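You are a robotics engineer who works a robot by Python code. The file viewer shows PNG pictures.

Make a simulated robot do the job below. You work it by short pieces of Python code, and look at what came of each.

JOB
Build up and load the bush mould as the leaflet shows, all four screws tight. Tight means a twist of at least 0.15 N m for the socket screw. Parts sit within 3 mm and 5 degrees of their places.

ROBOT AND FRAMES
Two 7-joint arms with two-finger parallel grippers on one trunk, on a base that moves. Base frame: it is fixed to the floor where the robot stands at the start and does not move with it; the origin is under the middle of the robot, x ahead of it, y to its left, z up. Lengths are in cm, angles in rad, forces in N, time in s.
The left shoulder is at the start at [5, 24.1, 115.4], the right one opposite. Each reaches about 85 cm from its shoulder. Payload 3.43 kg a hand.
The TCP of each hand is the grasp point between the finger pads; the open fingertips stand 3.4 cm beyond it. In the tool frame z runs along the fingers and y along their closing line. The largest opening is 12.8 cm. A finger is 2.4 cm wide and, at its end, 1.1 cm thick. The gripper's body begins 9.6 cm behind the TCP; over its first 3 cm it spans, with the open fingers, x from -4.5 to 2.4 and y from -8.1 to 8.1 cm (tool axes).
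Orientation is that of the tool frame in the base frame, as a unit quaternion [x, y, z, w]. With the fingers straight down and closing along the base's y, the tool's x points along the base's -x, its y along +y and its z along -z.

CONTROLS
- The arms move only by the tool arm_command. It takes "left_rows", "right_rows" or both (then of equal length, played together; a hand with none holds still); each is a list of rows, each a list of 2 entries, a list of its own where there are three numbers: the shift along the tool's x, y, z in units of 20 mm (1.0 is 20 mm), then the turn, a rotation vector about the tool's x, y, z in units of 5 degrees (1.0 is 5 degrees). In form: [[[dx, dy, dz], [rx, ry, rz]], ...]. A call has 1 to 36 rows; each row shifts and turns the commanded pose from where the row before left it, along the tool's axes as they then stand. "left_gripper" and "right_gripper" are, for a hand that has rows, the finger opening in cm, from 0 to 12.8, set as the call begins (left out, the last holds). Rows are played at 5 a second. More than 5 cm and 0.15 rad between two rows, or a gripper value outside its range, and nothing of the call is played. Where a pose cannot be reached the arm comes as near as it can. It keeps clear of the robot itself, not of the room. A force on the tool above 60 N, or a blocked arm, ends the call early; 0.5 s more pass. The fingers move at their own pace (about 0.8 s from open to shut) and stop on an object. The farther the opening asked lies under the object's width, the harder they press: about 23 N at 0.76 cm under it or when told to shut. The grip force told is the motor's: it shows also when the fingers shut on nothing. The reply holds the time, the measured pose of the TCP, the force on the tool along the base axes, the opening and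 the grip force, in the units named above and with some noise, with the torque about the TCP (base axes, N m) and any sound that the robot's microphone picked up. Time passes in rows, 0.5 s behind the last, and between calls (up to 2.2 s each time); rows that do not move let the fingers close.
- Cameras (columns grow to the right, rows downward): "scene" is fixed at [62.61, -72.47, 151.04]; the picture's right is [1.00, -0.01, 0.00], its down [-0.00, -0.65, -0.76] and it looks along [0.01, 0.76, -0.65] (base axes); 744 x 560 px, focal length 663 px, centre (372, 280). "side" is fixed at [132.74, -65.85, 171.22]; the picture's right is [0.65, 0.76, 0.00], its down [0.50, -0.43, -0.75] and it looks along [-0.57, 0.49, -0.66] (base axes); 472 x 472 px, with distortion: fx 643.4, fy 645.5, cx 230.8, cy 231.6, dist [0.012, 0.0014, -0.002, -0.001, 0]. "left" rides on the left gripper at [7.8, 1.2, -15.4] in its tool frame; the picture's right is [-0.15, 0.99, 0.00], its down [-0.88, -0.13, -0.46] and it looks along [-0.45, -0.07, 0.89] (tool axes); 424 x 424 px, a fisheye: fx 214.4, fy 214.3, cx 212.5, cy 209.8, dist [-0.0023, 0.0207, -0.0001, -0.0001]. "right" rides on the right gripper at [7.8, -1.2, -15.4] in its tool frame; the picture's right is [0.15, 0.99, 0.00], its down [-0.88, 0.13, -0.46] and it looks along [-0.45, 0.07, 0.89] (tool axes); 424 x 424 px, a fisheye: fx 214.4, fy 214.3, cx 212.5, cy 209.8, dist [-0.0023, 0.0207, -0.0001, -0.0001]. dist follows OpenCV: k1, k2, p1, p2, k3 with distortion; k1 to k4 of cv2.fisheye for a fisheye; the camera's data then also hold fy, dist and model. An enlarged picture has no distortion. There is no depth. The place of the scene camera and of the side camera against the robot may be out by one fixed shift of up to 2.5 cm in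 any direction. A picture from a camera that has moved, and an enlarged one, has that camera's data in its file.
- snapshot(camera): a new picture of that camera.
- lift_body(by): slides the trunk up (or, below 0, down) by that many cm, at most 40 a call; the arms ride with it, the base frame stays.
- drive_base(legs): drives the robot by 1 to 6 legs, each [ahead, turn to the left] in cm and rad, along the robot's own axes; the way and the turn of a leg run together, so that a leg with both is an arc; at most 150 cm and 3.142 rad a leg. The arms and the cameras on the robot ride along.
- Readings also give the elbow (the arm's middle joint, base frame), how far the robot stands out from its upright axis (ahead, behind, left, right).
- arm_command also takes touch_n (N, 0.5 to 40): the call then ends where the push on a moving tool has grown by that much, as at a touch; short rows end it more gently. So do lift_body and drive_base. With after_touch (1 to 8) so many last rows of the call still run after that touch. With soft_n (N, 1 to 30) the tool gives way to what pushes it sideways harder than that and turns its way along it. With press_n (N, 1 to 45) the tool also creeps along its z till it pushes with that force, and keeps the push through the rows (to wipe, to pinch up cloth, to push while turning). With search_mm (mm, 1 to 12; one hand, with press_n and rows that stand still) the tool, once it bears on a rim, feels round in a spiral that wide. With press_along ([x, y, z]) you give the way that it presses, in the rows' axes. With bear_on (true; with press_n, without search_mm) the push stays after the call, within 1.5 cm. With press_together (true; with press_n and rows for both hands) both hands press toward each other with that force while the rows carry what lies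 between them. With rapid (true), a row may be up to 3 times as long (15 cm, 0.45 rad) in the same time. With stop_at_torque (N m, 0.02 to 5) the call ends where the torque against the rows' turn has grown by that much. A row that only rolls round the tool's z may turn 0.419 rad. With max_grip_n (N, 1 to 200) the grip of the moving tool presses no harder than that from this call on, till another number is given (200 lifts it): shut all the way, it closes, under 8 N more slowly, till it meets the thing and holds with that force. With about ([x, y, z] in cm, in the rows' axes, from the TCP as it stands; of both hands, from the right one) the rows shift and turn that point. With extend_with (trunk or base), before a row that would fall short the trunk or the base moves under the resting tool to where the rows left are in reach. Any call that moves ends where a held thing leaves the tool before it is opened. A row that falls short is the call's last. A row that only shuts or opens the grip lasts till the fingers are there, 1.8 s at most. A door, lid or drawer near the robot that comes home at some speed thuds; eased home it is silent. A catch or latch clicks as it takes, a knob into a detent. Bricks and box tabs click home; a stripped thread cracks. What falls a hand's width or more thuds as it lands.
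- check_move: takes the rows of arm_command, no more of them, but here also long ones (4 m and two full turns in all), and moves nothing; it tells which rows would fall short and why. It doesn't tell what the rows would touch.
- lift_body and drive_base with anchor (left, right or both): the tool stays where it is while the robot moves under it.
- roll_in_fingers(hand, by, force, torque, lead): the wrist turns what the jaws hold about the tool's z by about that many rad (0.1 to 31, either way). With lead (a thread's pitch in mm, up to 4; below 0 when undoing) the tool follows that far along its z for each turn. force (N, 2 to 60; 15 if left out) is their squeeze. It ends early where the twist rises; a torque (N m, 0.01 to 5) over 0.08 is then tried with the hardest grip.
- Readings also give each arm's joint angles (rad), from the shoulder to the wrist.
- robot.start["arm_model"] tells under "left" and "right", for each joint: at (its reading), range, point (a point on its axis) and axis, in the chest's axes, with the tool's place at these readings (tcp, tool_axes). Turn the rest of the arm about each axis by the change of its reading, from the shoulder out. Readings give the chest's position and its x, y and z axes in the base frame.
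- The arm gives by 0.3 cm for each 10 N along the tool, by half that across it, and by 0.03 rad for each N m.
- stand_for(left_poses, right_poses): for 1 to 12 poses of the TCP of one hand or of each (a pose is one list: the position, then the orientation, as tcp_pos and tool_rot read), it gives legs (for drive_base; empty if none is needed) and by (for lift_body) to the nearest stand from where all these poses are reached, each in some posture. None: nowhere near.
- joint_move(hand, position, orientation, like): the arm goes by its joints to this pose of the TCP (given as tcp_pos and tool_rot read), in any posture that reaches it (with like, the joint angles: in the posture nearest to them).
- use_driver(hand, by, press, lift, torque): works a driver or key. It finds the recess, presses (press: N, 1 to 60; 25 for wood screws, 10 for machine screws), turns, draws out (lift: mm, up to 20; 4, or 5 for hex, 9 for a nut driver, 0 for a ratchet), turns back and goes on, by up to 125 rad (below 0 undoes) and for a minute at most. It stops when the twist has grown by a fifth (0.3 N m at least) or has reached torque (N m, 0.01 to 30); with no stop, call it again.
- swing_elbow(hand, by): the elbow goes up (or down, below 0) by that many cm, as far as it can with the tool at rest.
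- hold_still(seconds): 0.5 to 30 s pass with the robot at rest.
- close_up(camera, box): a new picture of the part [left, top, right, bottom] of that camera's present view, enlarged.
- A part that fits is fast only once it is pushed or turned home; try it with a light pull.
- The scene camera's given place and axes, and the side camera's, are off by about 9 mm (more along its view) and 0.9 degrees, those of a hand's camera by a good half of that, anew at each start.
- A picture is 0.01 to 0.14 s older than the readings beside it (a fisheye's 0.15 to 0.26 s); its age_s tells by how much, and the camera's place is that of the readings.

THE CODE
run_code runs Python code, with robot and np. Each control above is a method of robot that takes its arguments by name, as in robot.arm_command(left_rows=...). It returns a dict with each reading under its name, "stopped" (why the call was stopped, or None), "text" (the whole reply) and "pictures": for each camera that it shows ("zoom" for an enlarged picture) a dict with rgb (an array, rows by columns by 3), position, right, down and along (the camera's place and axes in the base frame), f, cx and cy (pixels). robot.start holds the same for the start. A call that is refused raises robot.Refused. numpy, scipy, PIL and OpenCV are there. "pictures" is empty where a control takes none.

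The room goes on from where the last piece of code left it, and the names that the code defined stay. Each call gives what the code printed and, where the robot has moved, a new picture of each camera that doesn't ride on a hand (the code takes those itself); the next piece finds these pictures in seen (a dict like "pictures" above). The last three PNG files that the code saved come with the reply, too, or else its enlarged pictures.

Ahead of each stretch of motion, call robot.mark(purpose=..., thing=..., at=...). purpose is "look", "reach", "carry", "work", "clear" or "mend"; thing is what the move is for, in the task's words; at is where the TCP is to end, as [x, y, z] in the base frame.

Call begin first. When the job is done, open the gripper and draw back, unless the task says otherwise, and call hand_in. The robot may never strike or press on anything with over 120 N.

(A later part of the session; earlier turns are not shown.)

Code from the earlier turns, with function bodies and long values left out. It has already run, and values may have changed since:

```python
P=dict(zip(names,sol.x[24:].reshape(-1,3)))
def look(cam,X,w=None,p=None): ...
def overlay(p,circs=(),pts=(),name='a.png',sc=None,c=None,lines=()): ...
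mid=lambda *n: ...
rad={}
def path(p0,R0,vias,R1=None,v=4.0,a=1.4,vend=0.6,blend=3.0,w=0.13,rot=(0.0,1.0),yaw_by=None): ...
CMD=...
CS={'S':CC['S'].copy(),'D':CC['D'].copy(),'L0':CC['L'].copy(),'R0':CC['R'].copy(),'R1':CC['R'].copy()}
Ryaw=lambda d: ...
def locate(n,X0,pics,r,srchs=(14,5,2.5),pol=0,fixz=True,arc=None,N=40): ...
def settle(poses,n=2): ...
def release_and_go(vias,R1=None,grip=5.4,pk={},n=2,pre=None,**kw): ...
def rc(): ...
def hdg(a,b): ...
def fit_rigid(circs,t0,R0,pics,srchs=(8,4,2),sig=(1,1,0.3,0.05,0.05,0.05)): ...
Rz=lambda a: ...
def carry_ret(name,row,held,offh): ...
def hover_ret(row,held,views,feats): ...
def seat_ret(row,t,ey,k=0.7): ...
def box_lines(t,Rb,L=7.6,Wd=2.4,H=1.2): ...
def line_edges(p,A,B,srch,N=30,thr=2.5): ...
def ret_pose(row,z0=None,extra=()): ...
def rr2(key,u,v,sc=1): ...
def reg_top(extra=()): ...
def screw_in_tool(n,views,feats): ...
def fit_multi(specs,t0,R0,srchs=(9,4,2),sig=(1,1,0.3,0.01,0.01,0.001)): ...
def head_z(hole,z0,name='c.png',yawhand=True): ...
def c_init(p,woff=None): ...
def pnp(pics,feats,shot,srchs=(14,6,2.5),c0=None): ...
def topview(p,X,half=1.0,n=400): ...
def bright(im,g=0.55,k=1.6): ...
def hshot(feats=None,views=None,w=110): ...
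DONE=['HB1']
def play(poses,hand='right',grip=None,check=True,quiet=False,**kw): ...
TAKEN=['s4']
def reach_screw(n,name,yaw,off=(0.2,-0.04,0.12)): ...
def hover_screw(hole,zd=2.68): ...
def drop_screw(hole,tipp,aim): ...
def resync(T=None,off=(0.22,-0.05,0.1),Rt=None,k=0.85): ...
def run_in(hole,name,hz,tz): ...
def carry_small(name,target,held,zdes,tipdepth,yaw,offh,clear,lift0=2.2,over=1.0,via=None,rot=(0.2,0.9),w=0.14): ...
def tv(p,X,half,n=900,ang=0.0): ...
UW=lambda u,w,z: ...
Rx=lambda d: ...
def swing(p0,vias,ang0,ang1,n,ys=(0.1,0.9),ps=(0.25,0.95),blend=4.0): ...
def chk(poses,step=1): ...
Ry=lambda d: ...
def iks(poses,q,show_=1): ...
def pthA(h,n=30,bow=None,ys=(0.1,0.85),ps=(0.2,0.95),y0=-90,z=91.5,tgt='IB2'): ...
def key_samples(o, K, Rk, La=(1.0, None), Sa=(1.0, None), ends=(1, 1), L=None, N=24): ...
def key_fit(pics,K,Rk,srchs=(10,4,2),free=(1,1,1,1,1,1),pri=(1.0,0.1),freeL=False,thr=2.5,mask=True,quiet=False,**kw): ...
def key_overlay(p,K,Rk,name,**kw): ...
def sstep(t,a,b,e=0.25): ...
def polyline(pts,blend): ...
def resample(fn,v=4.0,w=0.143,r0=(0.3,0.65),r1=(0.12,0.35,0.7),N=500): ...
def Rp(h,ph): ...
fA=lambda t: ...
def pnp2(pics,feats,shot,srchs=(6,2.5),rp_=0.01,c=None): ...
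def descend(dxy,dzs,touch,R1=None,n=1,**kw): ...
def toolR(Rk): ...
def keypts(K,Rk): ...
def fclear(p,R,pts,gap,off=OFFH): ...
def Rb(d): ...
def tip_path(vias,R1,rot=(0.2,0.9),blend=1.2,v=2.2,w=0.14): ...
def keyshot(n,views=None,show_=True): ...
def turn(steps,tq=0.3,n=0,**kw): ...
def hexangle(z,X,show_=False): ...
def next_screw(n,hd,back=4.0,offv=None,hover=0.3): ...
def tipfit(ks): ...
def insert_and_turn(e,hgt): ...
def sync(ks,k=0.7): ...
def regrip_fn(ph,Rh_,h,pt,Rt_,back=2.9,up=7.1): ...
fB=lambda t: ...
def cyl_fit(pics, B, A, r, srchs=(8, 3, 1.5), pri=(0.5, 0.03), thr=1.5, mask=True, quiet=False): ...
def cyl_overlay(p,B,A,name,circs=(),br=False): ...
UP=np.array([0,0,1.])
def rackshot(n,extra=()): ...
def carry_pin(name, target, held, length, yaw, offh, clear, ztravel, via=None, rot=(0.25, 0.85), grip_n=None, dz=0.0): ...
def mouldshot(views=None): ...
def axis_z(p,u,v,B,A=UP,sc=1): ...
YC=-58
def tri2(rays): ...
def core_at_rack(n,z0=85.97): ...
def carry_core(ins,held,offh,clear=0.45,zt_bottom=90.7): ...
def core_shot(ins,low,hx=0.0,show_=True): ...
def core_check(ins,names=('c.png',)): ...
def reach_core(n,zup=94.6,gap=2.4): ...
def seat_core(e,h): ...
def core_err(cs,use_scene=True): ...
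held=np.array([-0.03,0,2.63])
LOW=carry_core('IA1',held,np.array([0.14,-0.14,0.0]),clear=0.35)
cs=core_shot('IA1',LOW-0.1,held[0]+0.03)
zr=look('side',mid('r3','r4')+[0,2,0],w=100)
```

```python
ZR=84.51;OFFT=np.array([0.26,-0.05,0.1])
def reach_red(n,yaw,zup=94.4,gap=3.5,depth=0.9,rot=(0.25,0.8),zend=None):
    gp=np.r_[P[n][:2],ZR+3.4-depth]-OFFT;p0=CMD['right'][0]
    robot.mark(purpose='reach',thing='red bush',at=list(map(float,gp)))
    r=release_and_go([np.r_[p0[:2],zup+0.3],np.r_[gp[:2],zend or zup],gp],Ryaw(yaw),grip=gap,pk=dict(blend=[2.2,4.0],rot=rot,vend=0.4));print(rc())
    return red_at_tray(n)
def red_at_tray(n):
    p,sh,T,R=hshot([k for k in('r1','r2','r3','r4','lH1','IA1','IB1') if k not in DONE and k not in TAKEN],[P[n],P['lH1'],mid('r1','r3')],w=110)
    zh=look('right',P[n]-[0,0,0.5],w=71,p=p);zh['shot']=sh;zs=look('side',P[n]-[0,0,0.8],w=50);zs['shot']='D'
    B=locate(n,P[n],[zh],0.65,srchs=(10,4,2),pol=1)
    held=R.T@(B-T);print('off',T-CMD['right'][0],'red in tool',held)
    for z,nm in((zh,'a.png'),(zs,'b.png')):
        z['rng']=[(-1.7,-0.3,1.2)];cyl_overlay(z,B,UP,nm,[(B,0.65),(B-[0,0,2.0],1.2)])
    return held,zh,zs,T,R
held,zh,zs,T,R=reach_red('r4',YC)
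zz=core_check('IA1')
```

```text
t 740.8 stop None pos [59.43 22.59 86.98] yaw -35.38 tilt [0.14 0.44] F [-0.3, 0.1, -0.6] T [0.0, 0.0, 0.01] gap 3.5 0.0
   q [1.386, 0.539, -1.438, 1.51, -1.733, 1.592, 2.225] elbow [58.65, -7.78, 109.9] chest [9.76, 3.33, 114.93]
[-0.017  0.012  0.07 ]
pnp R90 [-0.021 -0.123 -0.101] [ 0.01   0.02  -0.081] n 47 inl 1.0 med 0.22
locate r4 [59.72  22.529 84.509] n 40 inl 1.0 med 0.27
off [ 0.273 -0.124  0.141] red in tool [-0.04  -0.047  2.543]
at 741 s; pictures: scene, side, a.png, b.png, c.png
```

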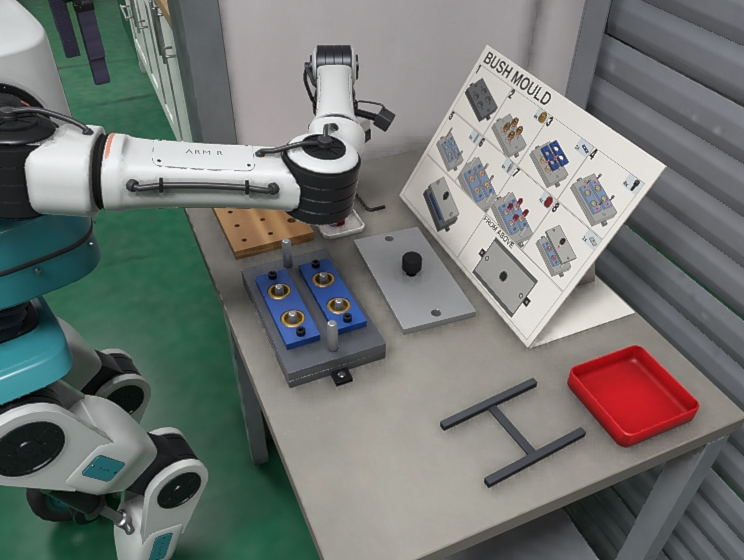

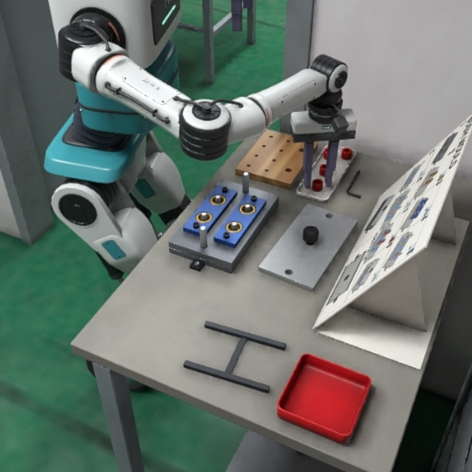

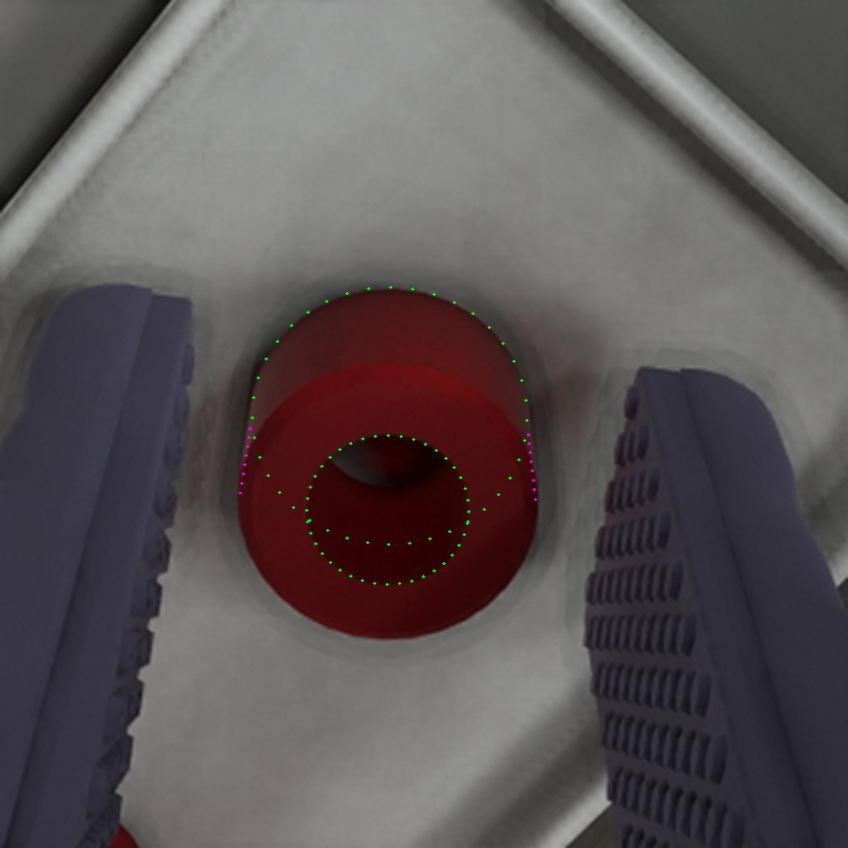

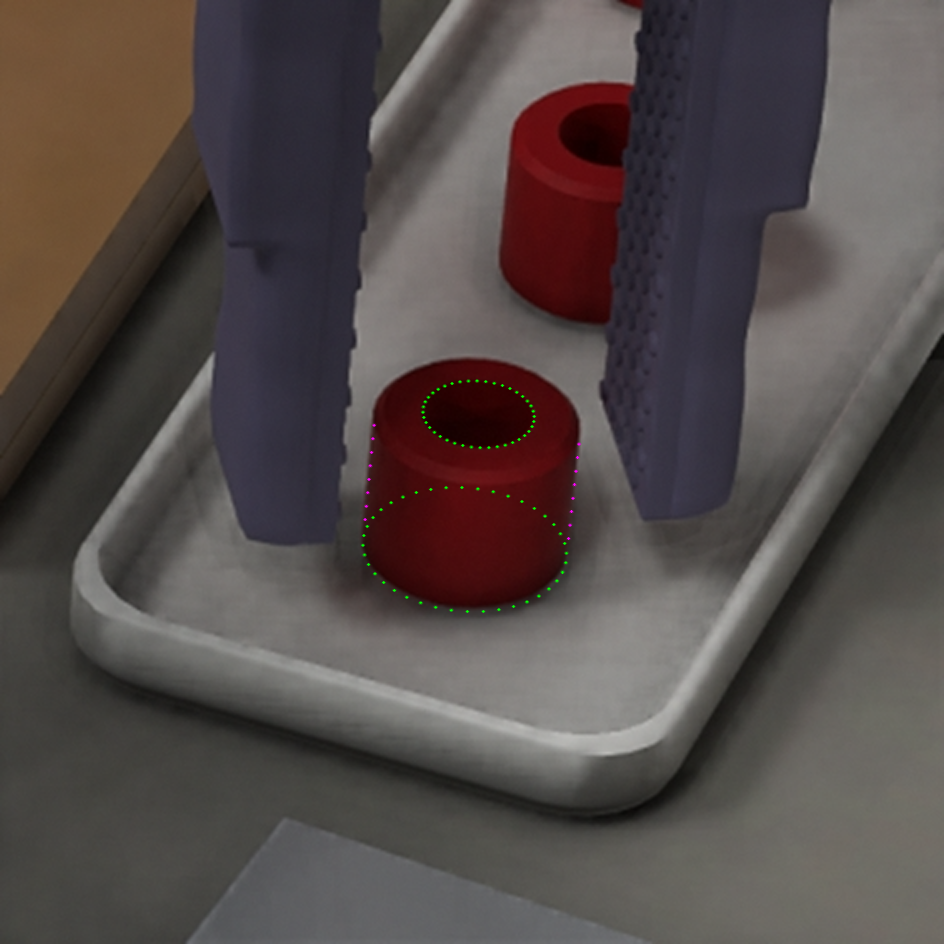

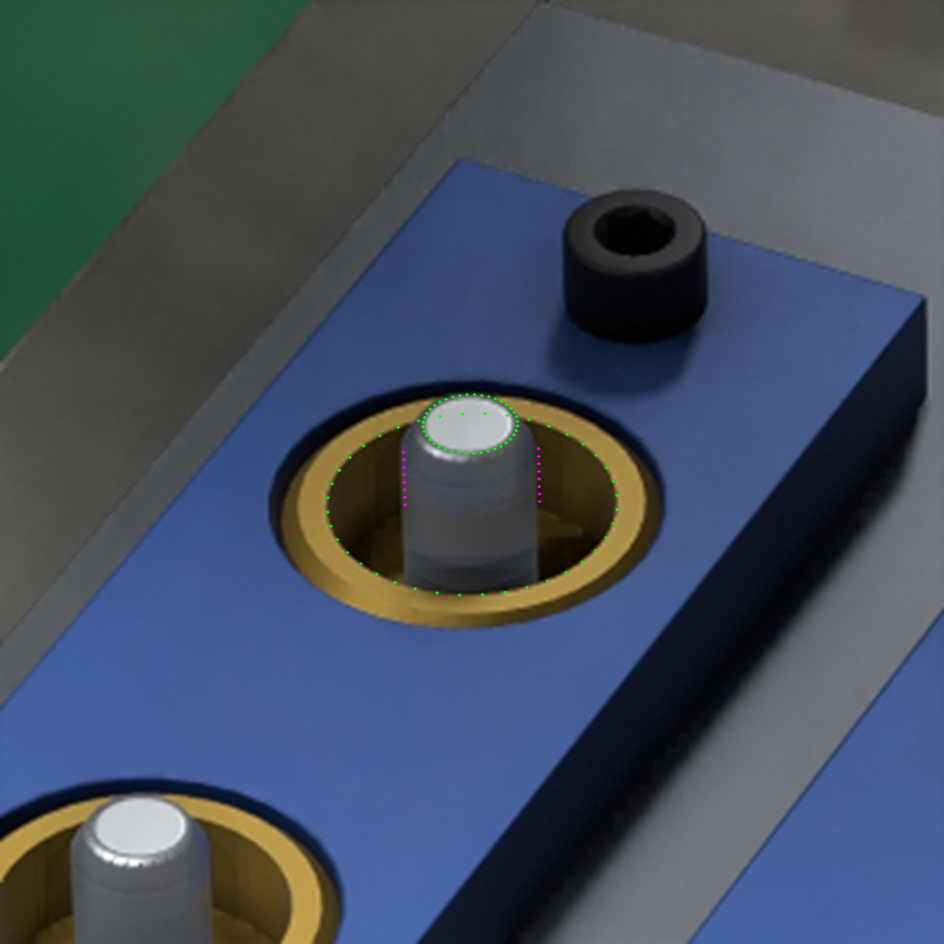

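```python
LR=2.15;ZP=87.14
def carry_red(name,ins,held,offh,yaw=YC,clear=0.35,zb=88.6,rot=(0.25,0.85),via=None):
    p0,R0=CMD['right'];low=held[2]+LR;R1=Ryaw(yaw)
    if abs(held[1])>0.15:
        play([(p0+R0[:,1]*held[1]*0.9,R0)],quiet=True);p0,R0=CMD['right']
    h=np.r_[P[ins][:2]-(R1@[held[0],0,0])[:2],ZP+clear+low]-offh;zt=zb+low
    robot.mark(purpose='carry',thing='red bush',at=list(map(float,h-[0,0,clear+1.9])))
    poses=[(p0,R0)]+path(p0,R0,[np.r_[p0[:2],zt]]+[np.r_[v,zt] for v in(via or [])]+[np.r_[h[:2],zt],h],R1,blend=[3.5]+[6]*len(via or [])+[min(2.0,zt-h[2])],vend=0.4,rot=rot,w=0.14)
    r=play(settle(poses),grip=0.0);TAKEN.append(name);print(len(poses),rc());return low
def red_shot(ins,low,hx=0.0):
    p,sh,T,R=mouldshot([mid('IA1','IB1'),mid('IA2','IB2'),P['lH1'],P['lH2']]);print('off',T-CMD['right'][0],'tilt',np.degrees(R[:2,2]))
    B=T+R@np.array([hx,0,low]);A=-R[:,2];F=np.r_[P[ins][:2],ZP];print('bottom by tool',B-F)
    zh=look('right',B+[0,0,0.5],w=71,p=p);zh['shot']=sh;zs=look('side',B+[0,0,0.3],w=40);zs['shot']='D';zc=look('scene',B+[0,0,0.3],w=50);zc['shot']='S'
    top=locate('top',B+A*LR,[zh,zs],0.65,srchs=(10,4,2),pol=1,fixz=False);B2=top-A*LR;e=B2-F;print('err',e,'in tool',R.T@(top-T))
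    for z,nm in zip([zh,zs,zc],('a.png','b.png','c.png')):
        z['rng']=[(0.2,1.2,1.2)];cyl_overlay(z,B2,A,nm,[(P[ins],rad[ins]),(F,0.42),(B2+A*0.15,1.2),(top,0.65)])
    return e
LOW=carry_red('r4','IB2',held,np.array([0.05,-0.08,0.0]))
e=red_shot('IB2',LOW,held[0])
```

```text
t 744.4 stop None pos [60.47 -2.53 92.34] yaw -35.38 tilt [0.14 0.44] F [-0.4, -0.5, -0.4] T [-0.01, -0.02, 0.04] gap 2.3 15.5
   q [1.358, 1.372, -1.316, 2.114, -1.585, 1.625, 2.002] elbow [52.6, -31.97, 114.3] chest [9.77, 3.33, 115.26]
12 [0.068 0.135 0.157]
pnp R91 [ 0.036 -0.051 -0.015] [ 0.076 -1.733 -2.037] n 122 inl 0.93 med 0.18
off [ 0.151 -0.093  0.149] tilt [0.192 0.359]
bottom by tool [0.116 0.016 0.5  ]
locate top [60.5   -2.711 89.78 ] n 79 inl 0.91 med 0.31
err [0.088 0.025 0.49 ] in tool [-0.068  0.009  2.552]
at 744 s; pictures: scene, side, a.png, b.png, c.png
```

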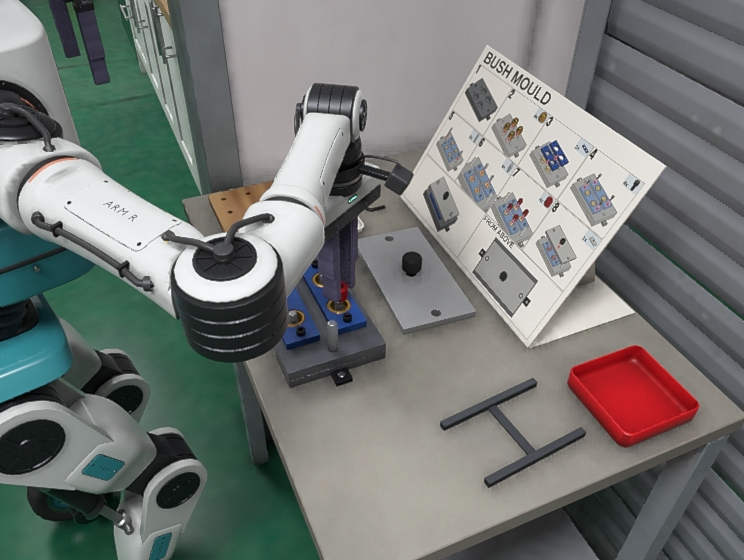

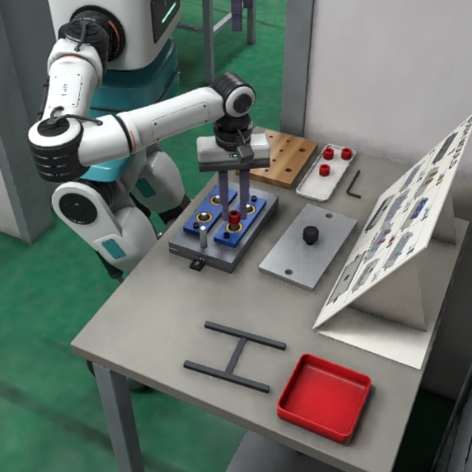

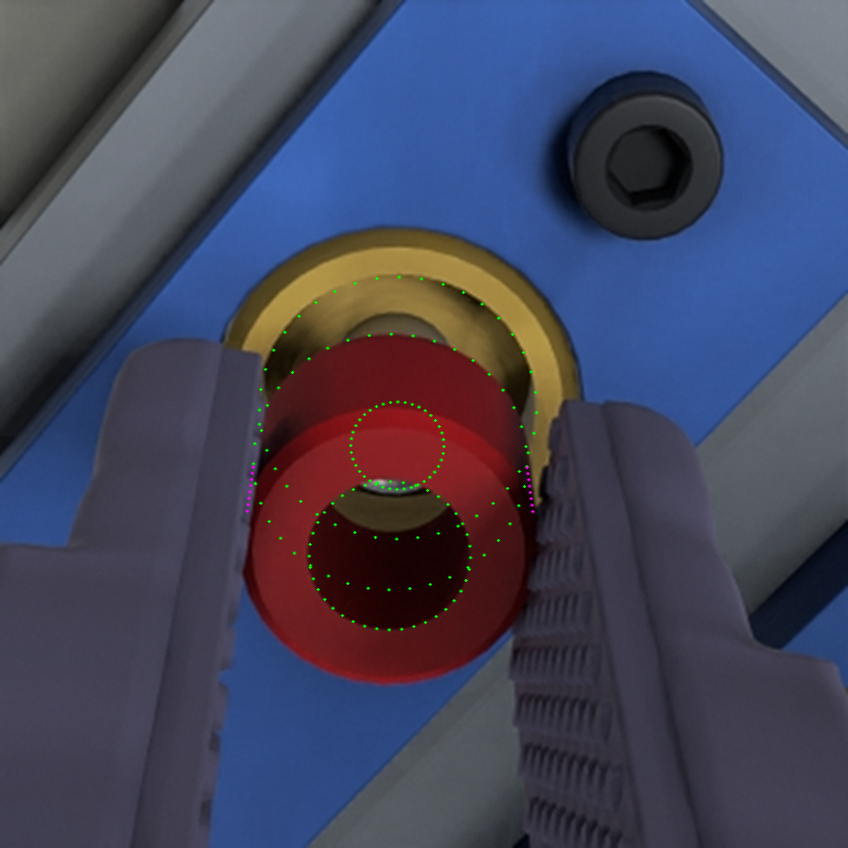

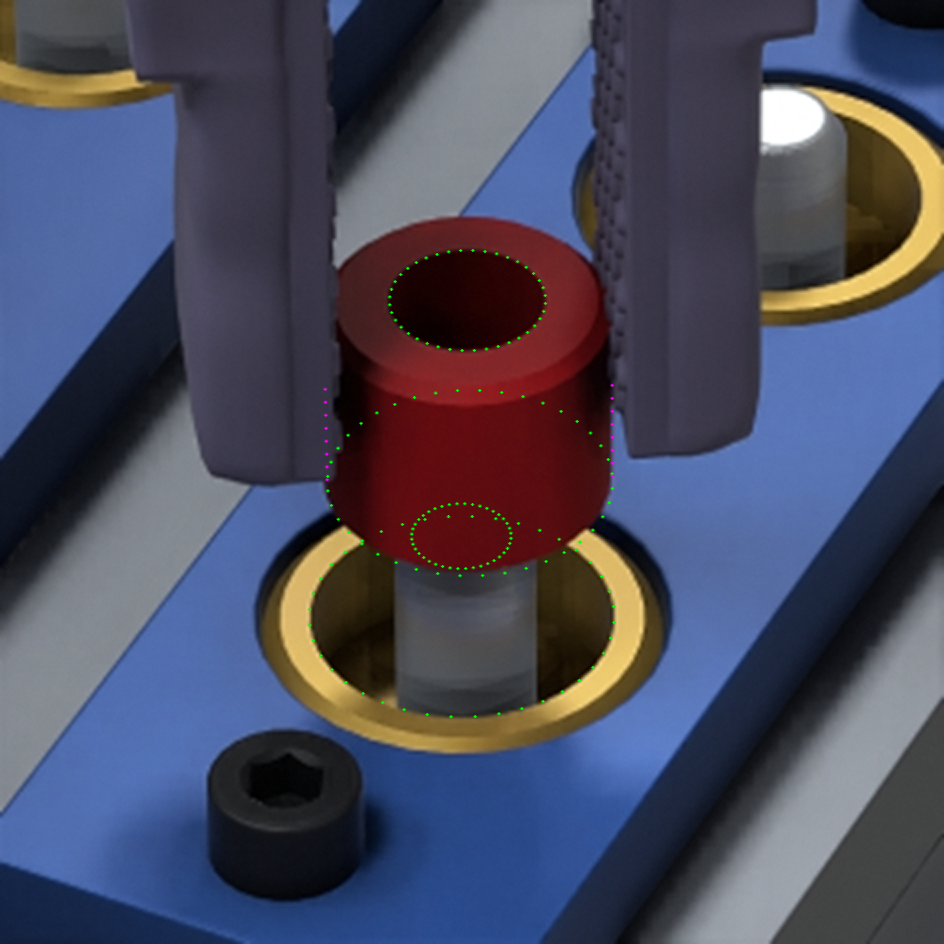

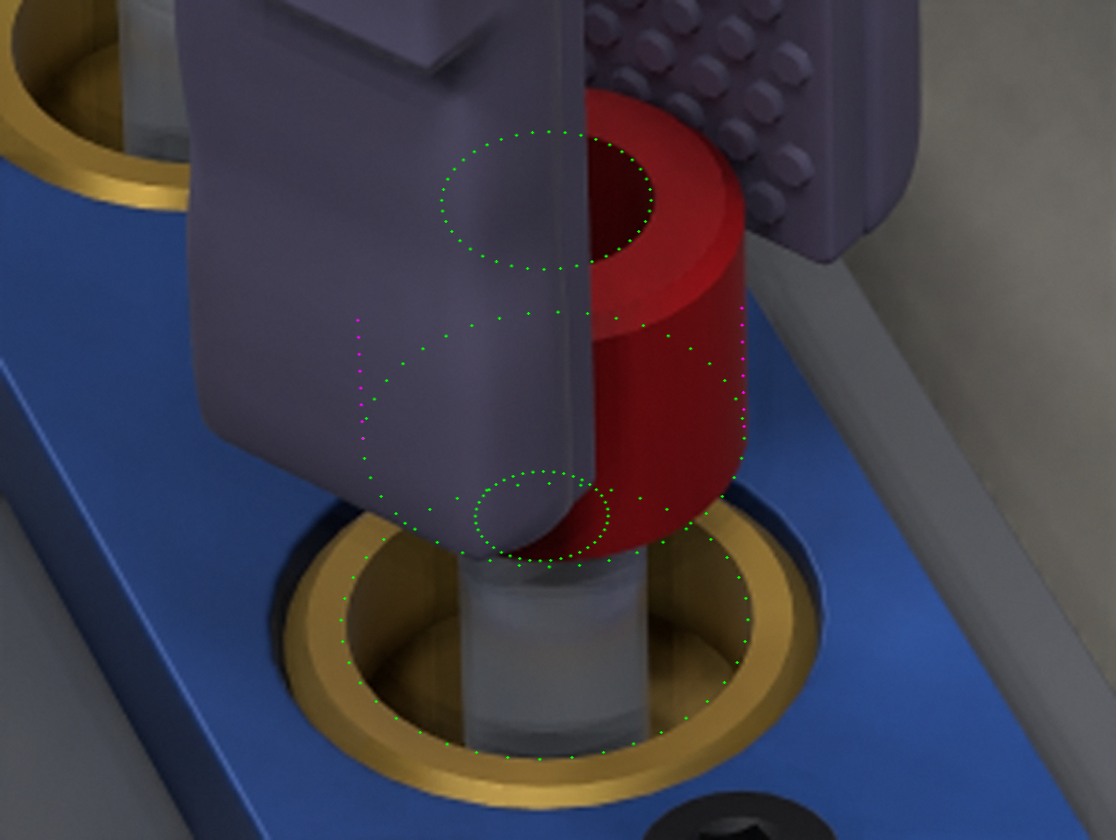

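```python
import inspect
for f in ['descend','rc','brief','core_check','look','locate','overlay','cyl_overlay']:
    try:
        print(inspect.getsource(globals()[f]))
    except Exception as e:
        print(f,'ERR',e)
e=red_shot('IB2',LOW)
```

```text
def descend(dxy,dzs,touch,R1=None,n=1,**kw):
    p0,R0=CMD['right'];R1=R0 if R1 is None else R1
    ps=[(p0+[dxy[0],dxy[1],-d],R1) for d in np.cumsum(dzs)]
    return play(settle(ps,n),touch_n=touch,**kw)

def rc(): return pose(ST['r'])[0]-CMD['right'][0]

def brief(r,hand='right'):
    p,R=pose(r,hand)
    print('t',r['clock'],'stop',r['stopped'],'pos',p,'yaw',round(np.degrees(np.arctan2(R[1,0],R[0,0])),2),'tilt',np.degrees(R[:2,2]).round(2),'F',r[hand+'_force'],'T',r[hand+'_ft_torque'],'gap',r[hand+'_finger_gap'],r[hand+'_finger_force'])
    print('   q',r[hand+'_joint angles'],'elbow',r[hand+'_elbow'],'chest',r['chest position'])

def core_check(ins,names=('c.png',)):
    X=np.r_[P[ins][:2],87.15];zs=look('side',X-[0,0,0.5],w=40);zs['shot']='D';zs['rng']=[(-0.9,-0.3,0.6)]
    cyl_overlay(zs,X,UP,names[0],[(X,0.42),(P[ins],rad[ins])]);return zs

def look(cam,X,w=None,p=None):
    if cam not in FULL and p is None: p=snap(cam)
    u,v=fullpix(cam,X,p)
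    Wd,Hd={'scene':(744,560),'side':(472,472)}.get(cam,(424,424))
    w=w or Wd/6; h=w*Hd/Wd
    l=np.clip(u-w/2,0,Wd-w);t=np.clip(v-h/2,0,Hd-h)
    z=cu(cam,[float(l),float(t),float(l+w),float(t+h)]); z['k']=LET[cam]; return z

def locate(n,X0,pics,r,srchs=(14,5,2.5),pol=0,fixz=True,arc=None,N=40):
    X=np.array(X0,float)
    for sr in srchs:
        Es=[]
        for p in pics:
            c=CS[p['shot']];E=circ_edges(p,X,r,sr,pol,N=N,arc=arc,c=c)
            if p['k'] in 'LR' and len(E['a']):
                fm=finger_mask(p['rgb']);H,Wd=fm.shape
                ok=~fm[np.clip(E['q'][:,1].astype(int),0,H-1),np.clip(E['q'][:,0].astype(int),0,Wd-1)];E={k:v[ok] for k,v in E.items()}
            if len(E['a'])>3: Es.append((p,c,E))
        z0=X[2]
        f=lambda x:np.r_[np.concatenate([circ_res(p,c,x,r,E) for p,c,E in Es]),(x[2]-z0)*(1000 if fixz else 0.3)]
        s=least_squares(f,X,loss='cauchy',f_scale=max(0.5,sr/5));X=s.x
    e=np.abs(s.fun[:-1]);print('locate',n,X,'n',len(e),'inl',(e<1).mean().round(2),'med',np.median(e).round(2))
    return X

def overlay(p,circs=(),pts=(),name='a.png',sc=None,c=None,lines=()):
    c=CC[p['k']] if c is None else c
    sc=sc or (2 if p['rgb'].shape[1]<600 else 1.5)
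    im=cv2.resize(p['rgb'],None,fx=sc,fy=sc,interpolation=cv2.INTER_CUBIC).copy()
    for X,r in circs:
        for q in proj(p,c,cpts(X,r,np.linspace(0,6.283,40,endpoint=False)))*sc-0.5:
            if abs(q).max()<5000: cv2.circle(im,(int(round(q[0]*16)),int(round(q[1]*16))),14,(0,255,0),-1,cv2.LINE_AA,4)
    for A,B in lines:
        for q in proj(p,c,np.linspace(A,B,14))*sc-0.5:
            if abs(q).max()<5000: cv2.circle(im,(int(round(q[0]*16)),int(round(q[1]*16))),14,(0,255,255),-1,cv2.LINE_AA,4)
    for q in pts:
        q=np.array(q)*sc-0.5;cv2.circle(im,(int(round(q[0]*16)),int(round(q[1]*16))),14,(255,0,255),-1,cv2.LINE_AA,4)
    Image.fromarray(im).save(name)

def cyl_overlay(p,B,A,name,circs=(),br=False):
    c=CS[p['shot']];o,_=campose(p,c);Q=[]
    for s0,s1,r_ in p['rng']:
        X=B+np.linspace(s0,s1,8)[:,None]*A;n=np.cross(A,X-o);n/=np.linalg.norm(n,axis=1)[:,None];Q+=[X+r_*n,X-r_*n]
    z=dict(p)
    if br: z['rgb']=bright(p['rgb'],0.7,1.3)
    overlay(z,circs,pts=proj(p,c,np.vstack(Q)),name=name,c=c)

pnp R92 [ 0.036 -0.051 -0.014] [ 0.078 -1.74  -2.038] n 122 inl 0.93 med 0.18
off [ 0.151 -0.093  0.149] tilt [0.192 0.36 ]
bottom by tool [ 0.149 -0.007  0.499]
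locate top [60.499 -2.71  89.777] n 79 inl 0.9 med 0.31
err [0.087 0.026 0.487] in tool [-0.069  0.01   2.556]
at 744 s; pictures: a.png, b.png, c.png
```

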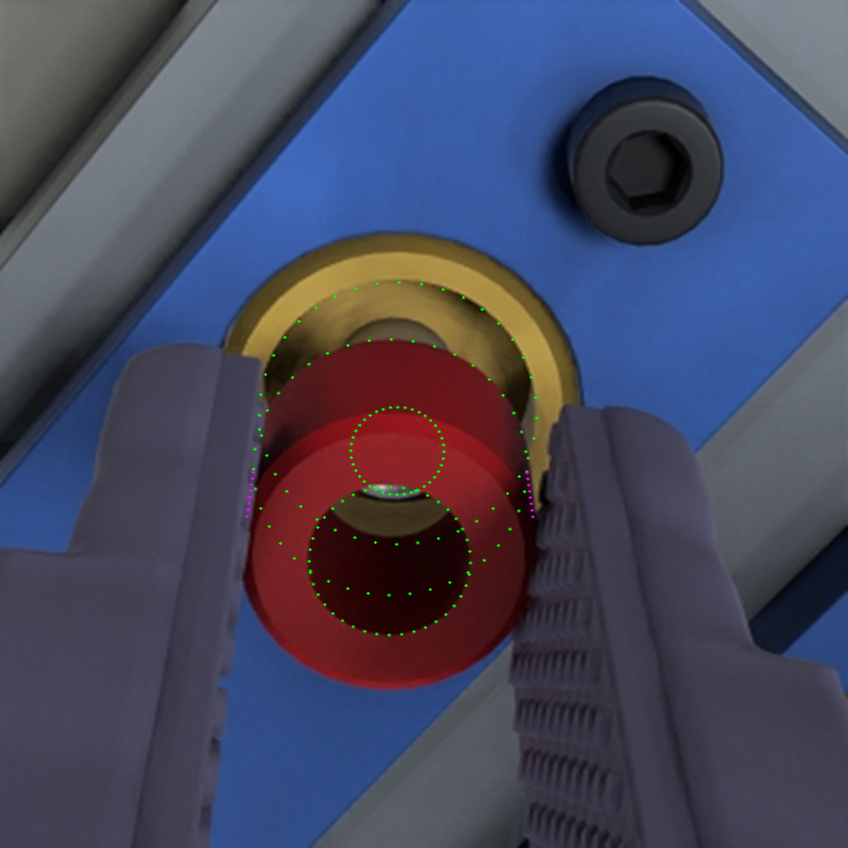

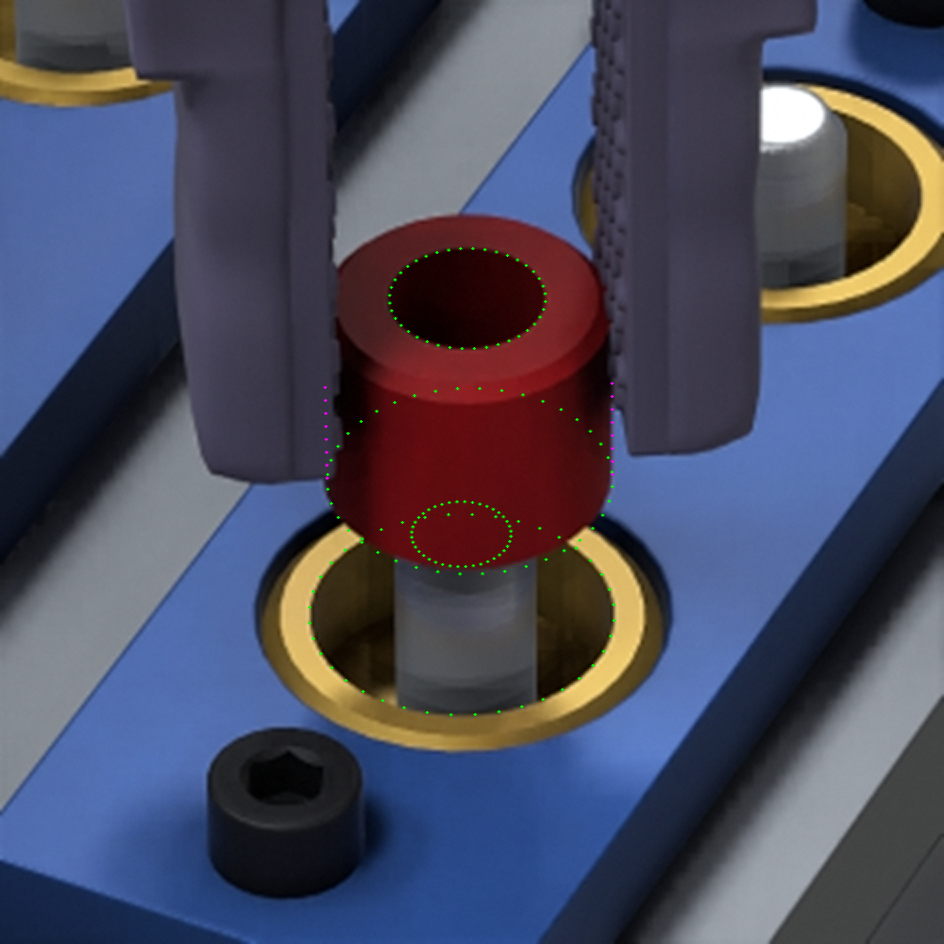

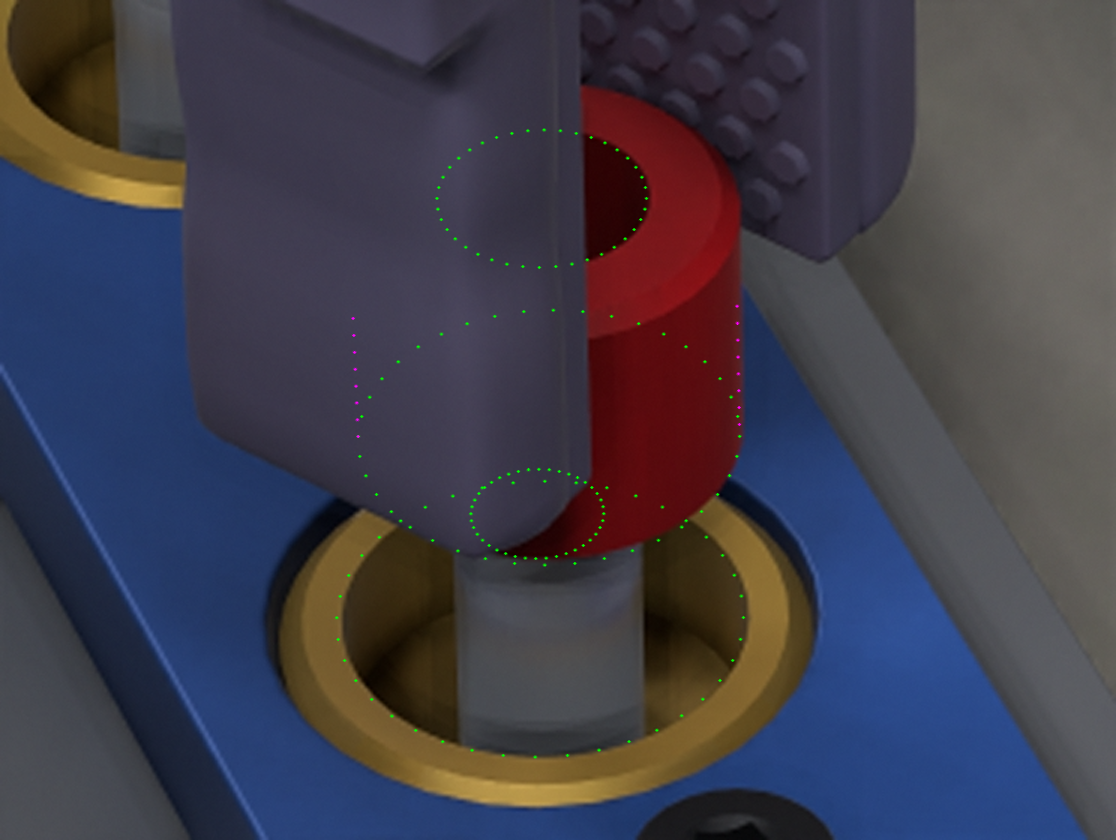

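```python
p0=CMD['right'][0]
robot.mark(purpose='carry',thing='red bush',at=list(map(float,p0+[-0.05,-0.02,-2.45])))
r=descend((-0.05,-0.02),[0.35,0.4,0.45,0.45,0.35,0.25,0.2],5,n=2);print(rc(),CMD['right'][0]-p0)
e=red_shot('IB2',LOW)
```

```text
t 746.4 stop None pos [60.37 -2.53 89.84] yaw -35.38 tilt [0.14 0.44] F [-0.6, -0.9, 1.4] T [-0.02, 0.0, 0.04] gap 2.3 15.8
   q [1.304, 1.372, -1.346, 2.112, -1.635, 1.56, 2.002] elbow [53.04, -31.93, 113.4] chest [9.76, 3.34, 115.26]
[0.018 0.155 0.107] [-0.05 -0.02 -2.45]
pnp R93 [-0.037 -0.067 -0.149] [-0.013 -0.263 -1.743] n 105 inl 0.91 med 0.17
off [ 0.209 -0.077  0.115] tilt [0.185 0.385]
bottom by tool [ 0.157 -0.008 -1.985]
locate top [60.522 -2.718 87.314] n 70 inl 0.99 med 0.33
err [ 0.109  0.019 -1.976] in tool [-0.055  0.005  2.534]
at 746 s; pictures: scene, side, a.png, b.png, c.png
```

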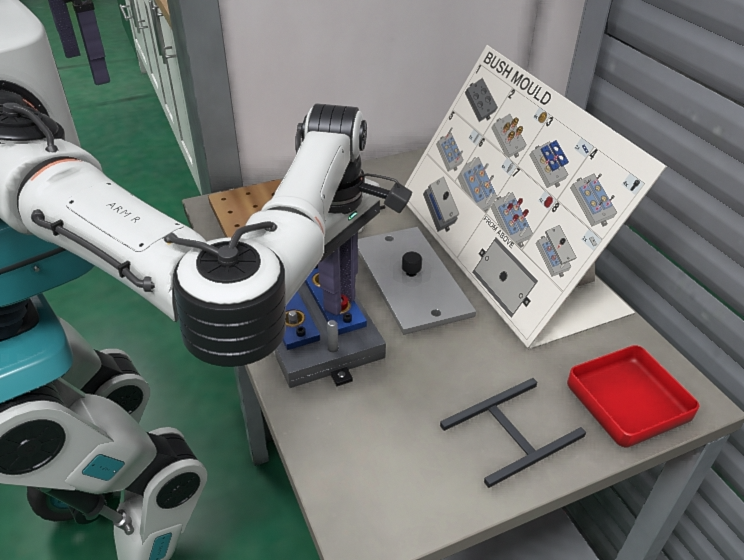

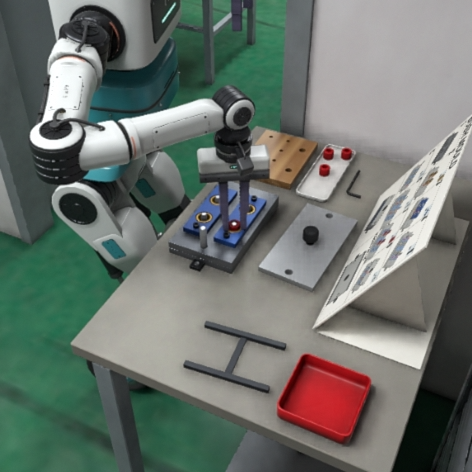

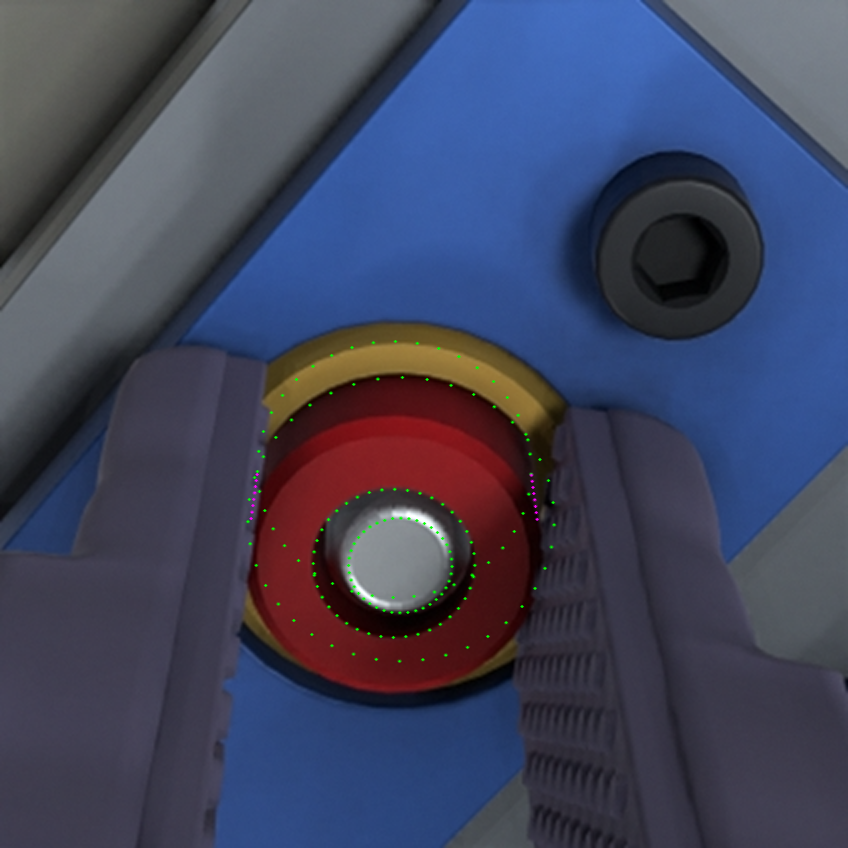

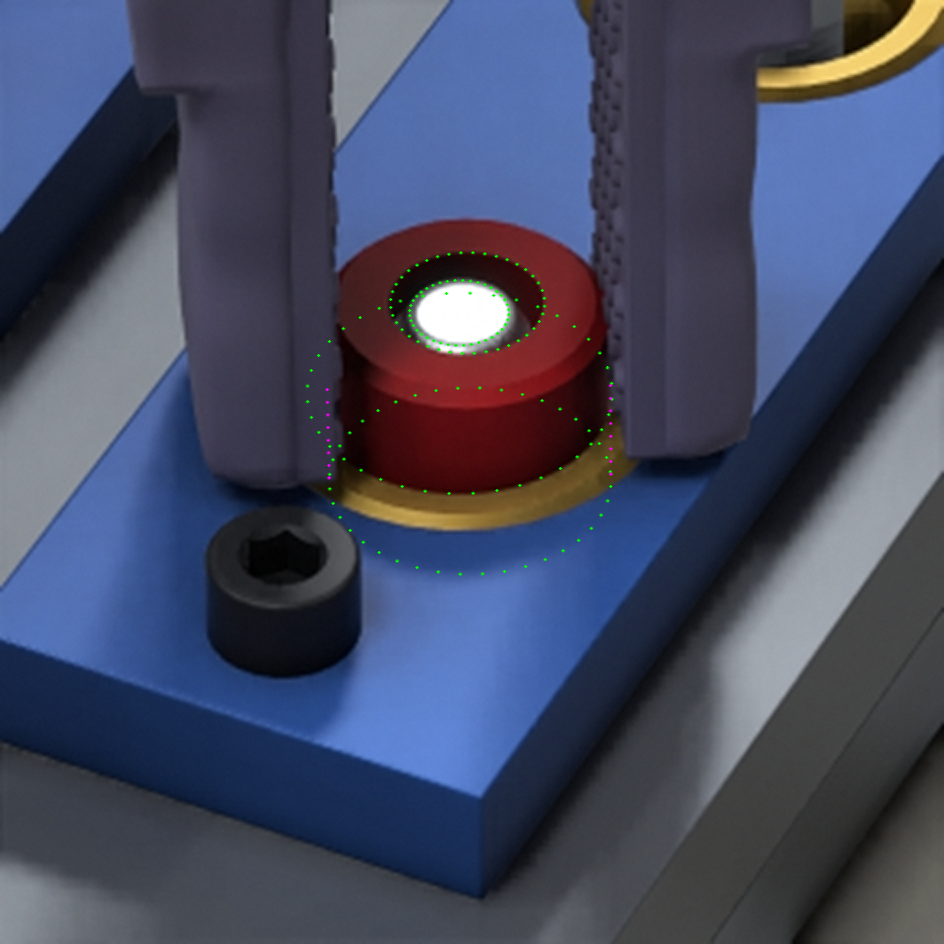

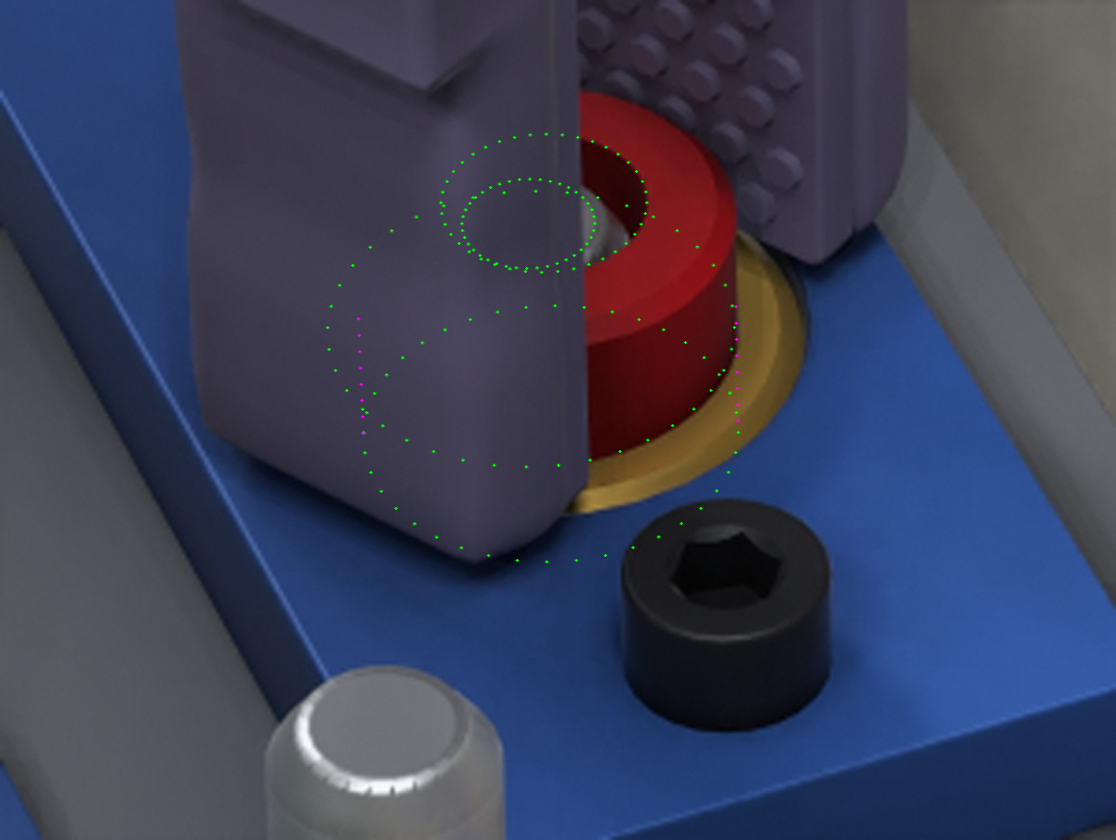

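```python
DONE.append('IB2')
held,zh,zs,T,R=reach_red('r3',-58);print(held)
def red_check(ins,name='c.png'):
    X=np.r_[P[ins][:2],87.3];zs=look('side',X-[0,0,0.5],w=40);zs['shot']='D';zs['rng']=[(-0.9,-0.3,1.2)]
    B=locate('seated '+ins,X,[zs],0.65,srchs=(10,4,2),pol=1,fixz=False)
    cyl_overlay(zs,X,UP,name,[(X,0.65),(P[ins],rad[ins])]);return zs
red_check('IB2');
```

```text
t 750.4 stop None pos [56.64 27.94 87.19] yaw -35.38 tilt [0.14 0.44] F [0.0, 0.5, 0.3] T [0.01, 0.0, -0.02] gap 3.51 0.1
   q [1.377, 0.36, -1.433, 1.375, -1.765, 1.597, 2.269] elbow [57.05, -2.42, 110.08] chest [9.79, 3.38, 115.48]
[-0.041  0.064  0.28 ]
pnp R94 [-0.056 -0.188 -0.117] [ 0.07  -3.281  0.08 ] n 90 inl 0.94 med 0.21
locate r3 [56.945 27.824 84.509] n 37 inl 1.0 med 0.28
off [ 0.246 -0.047  0.239] red in tool [0.019 0.016 2.64 ]
[0.019 0.016 2.64 ]
locate seated IB2 [60.875 -3.036 87.722] n 33 inl 1.0 med 0.07
at 750 s; pictures: scene, side, a.png, b.png, c.png
```

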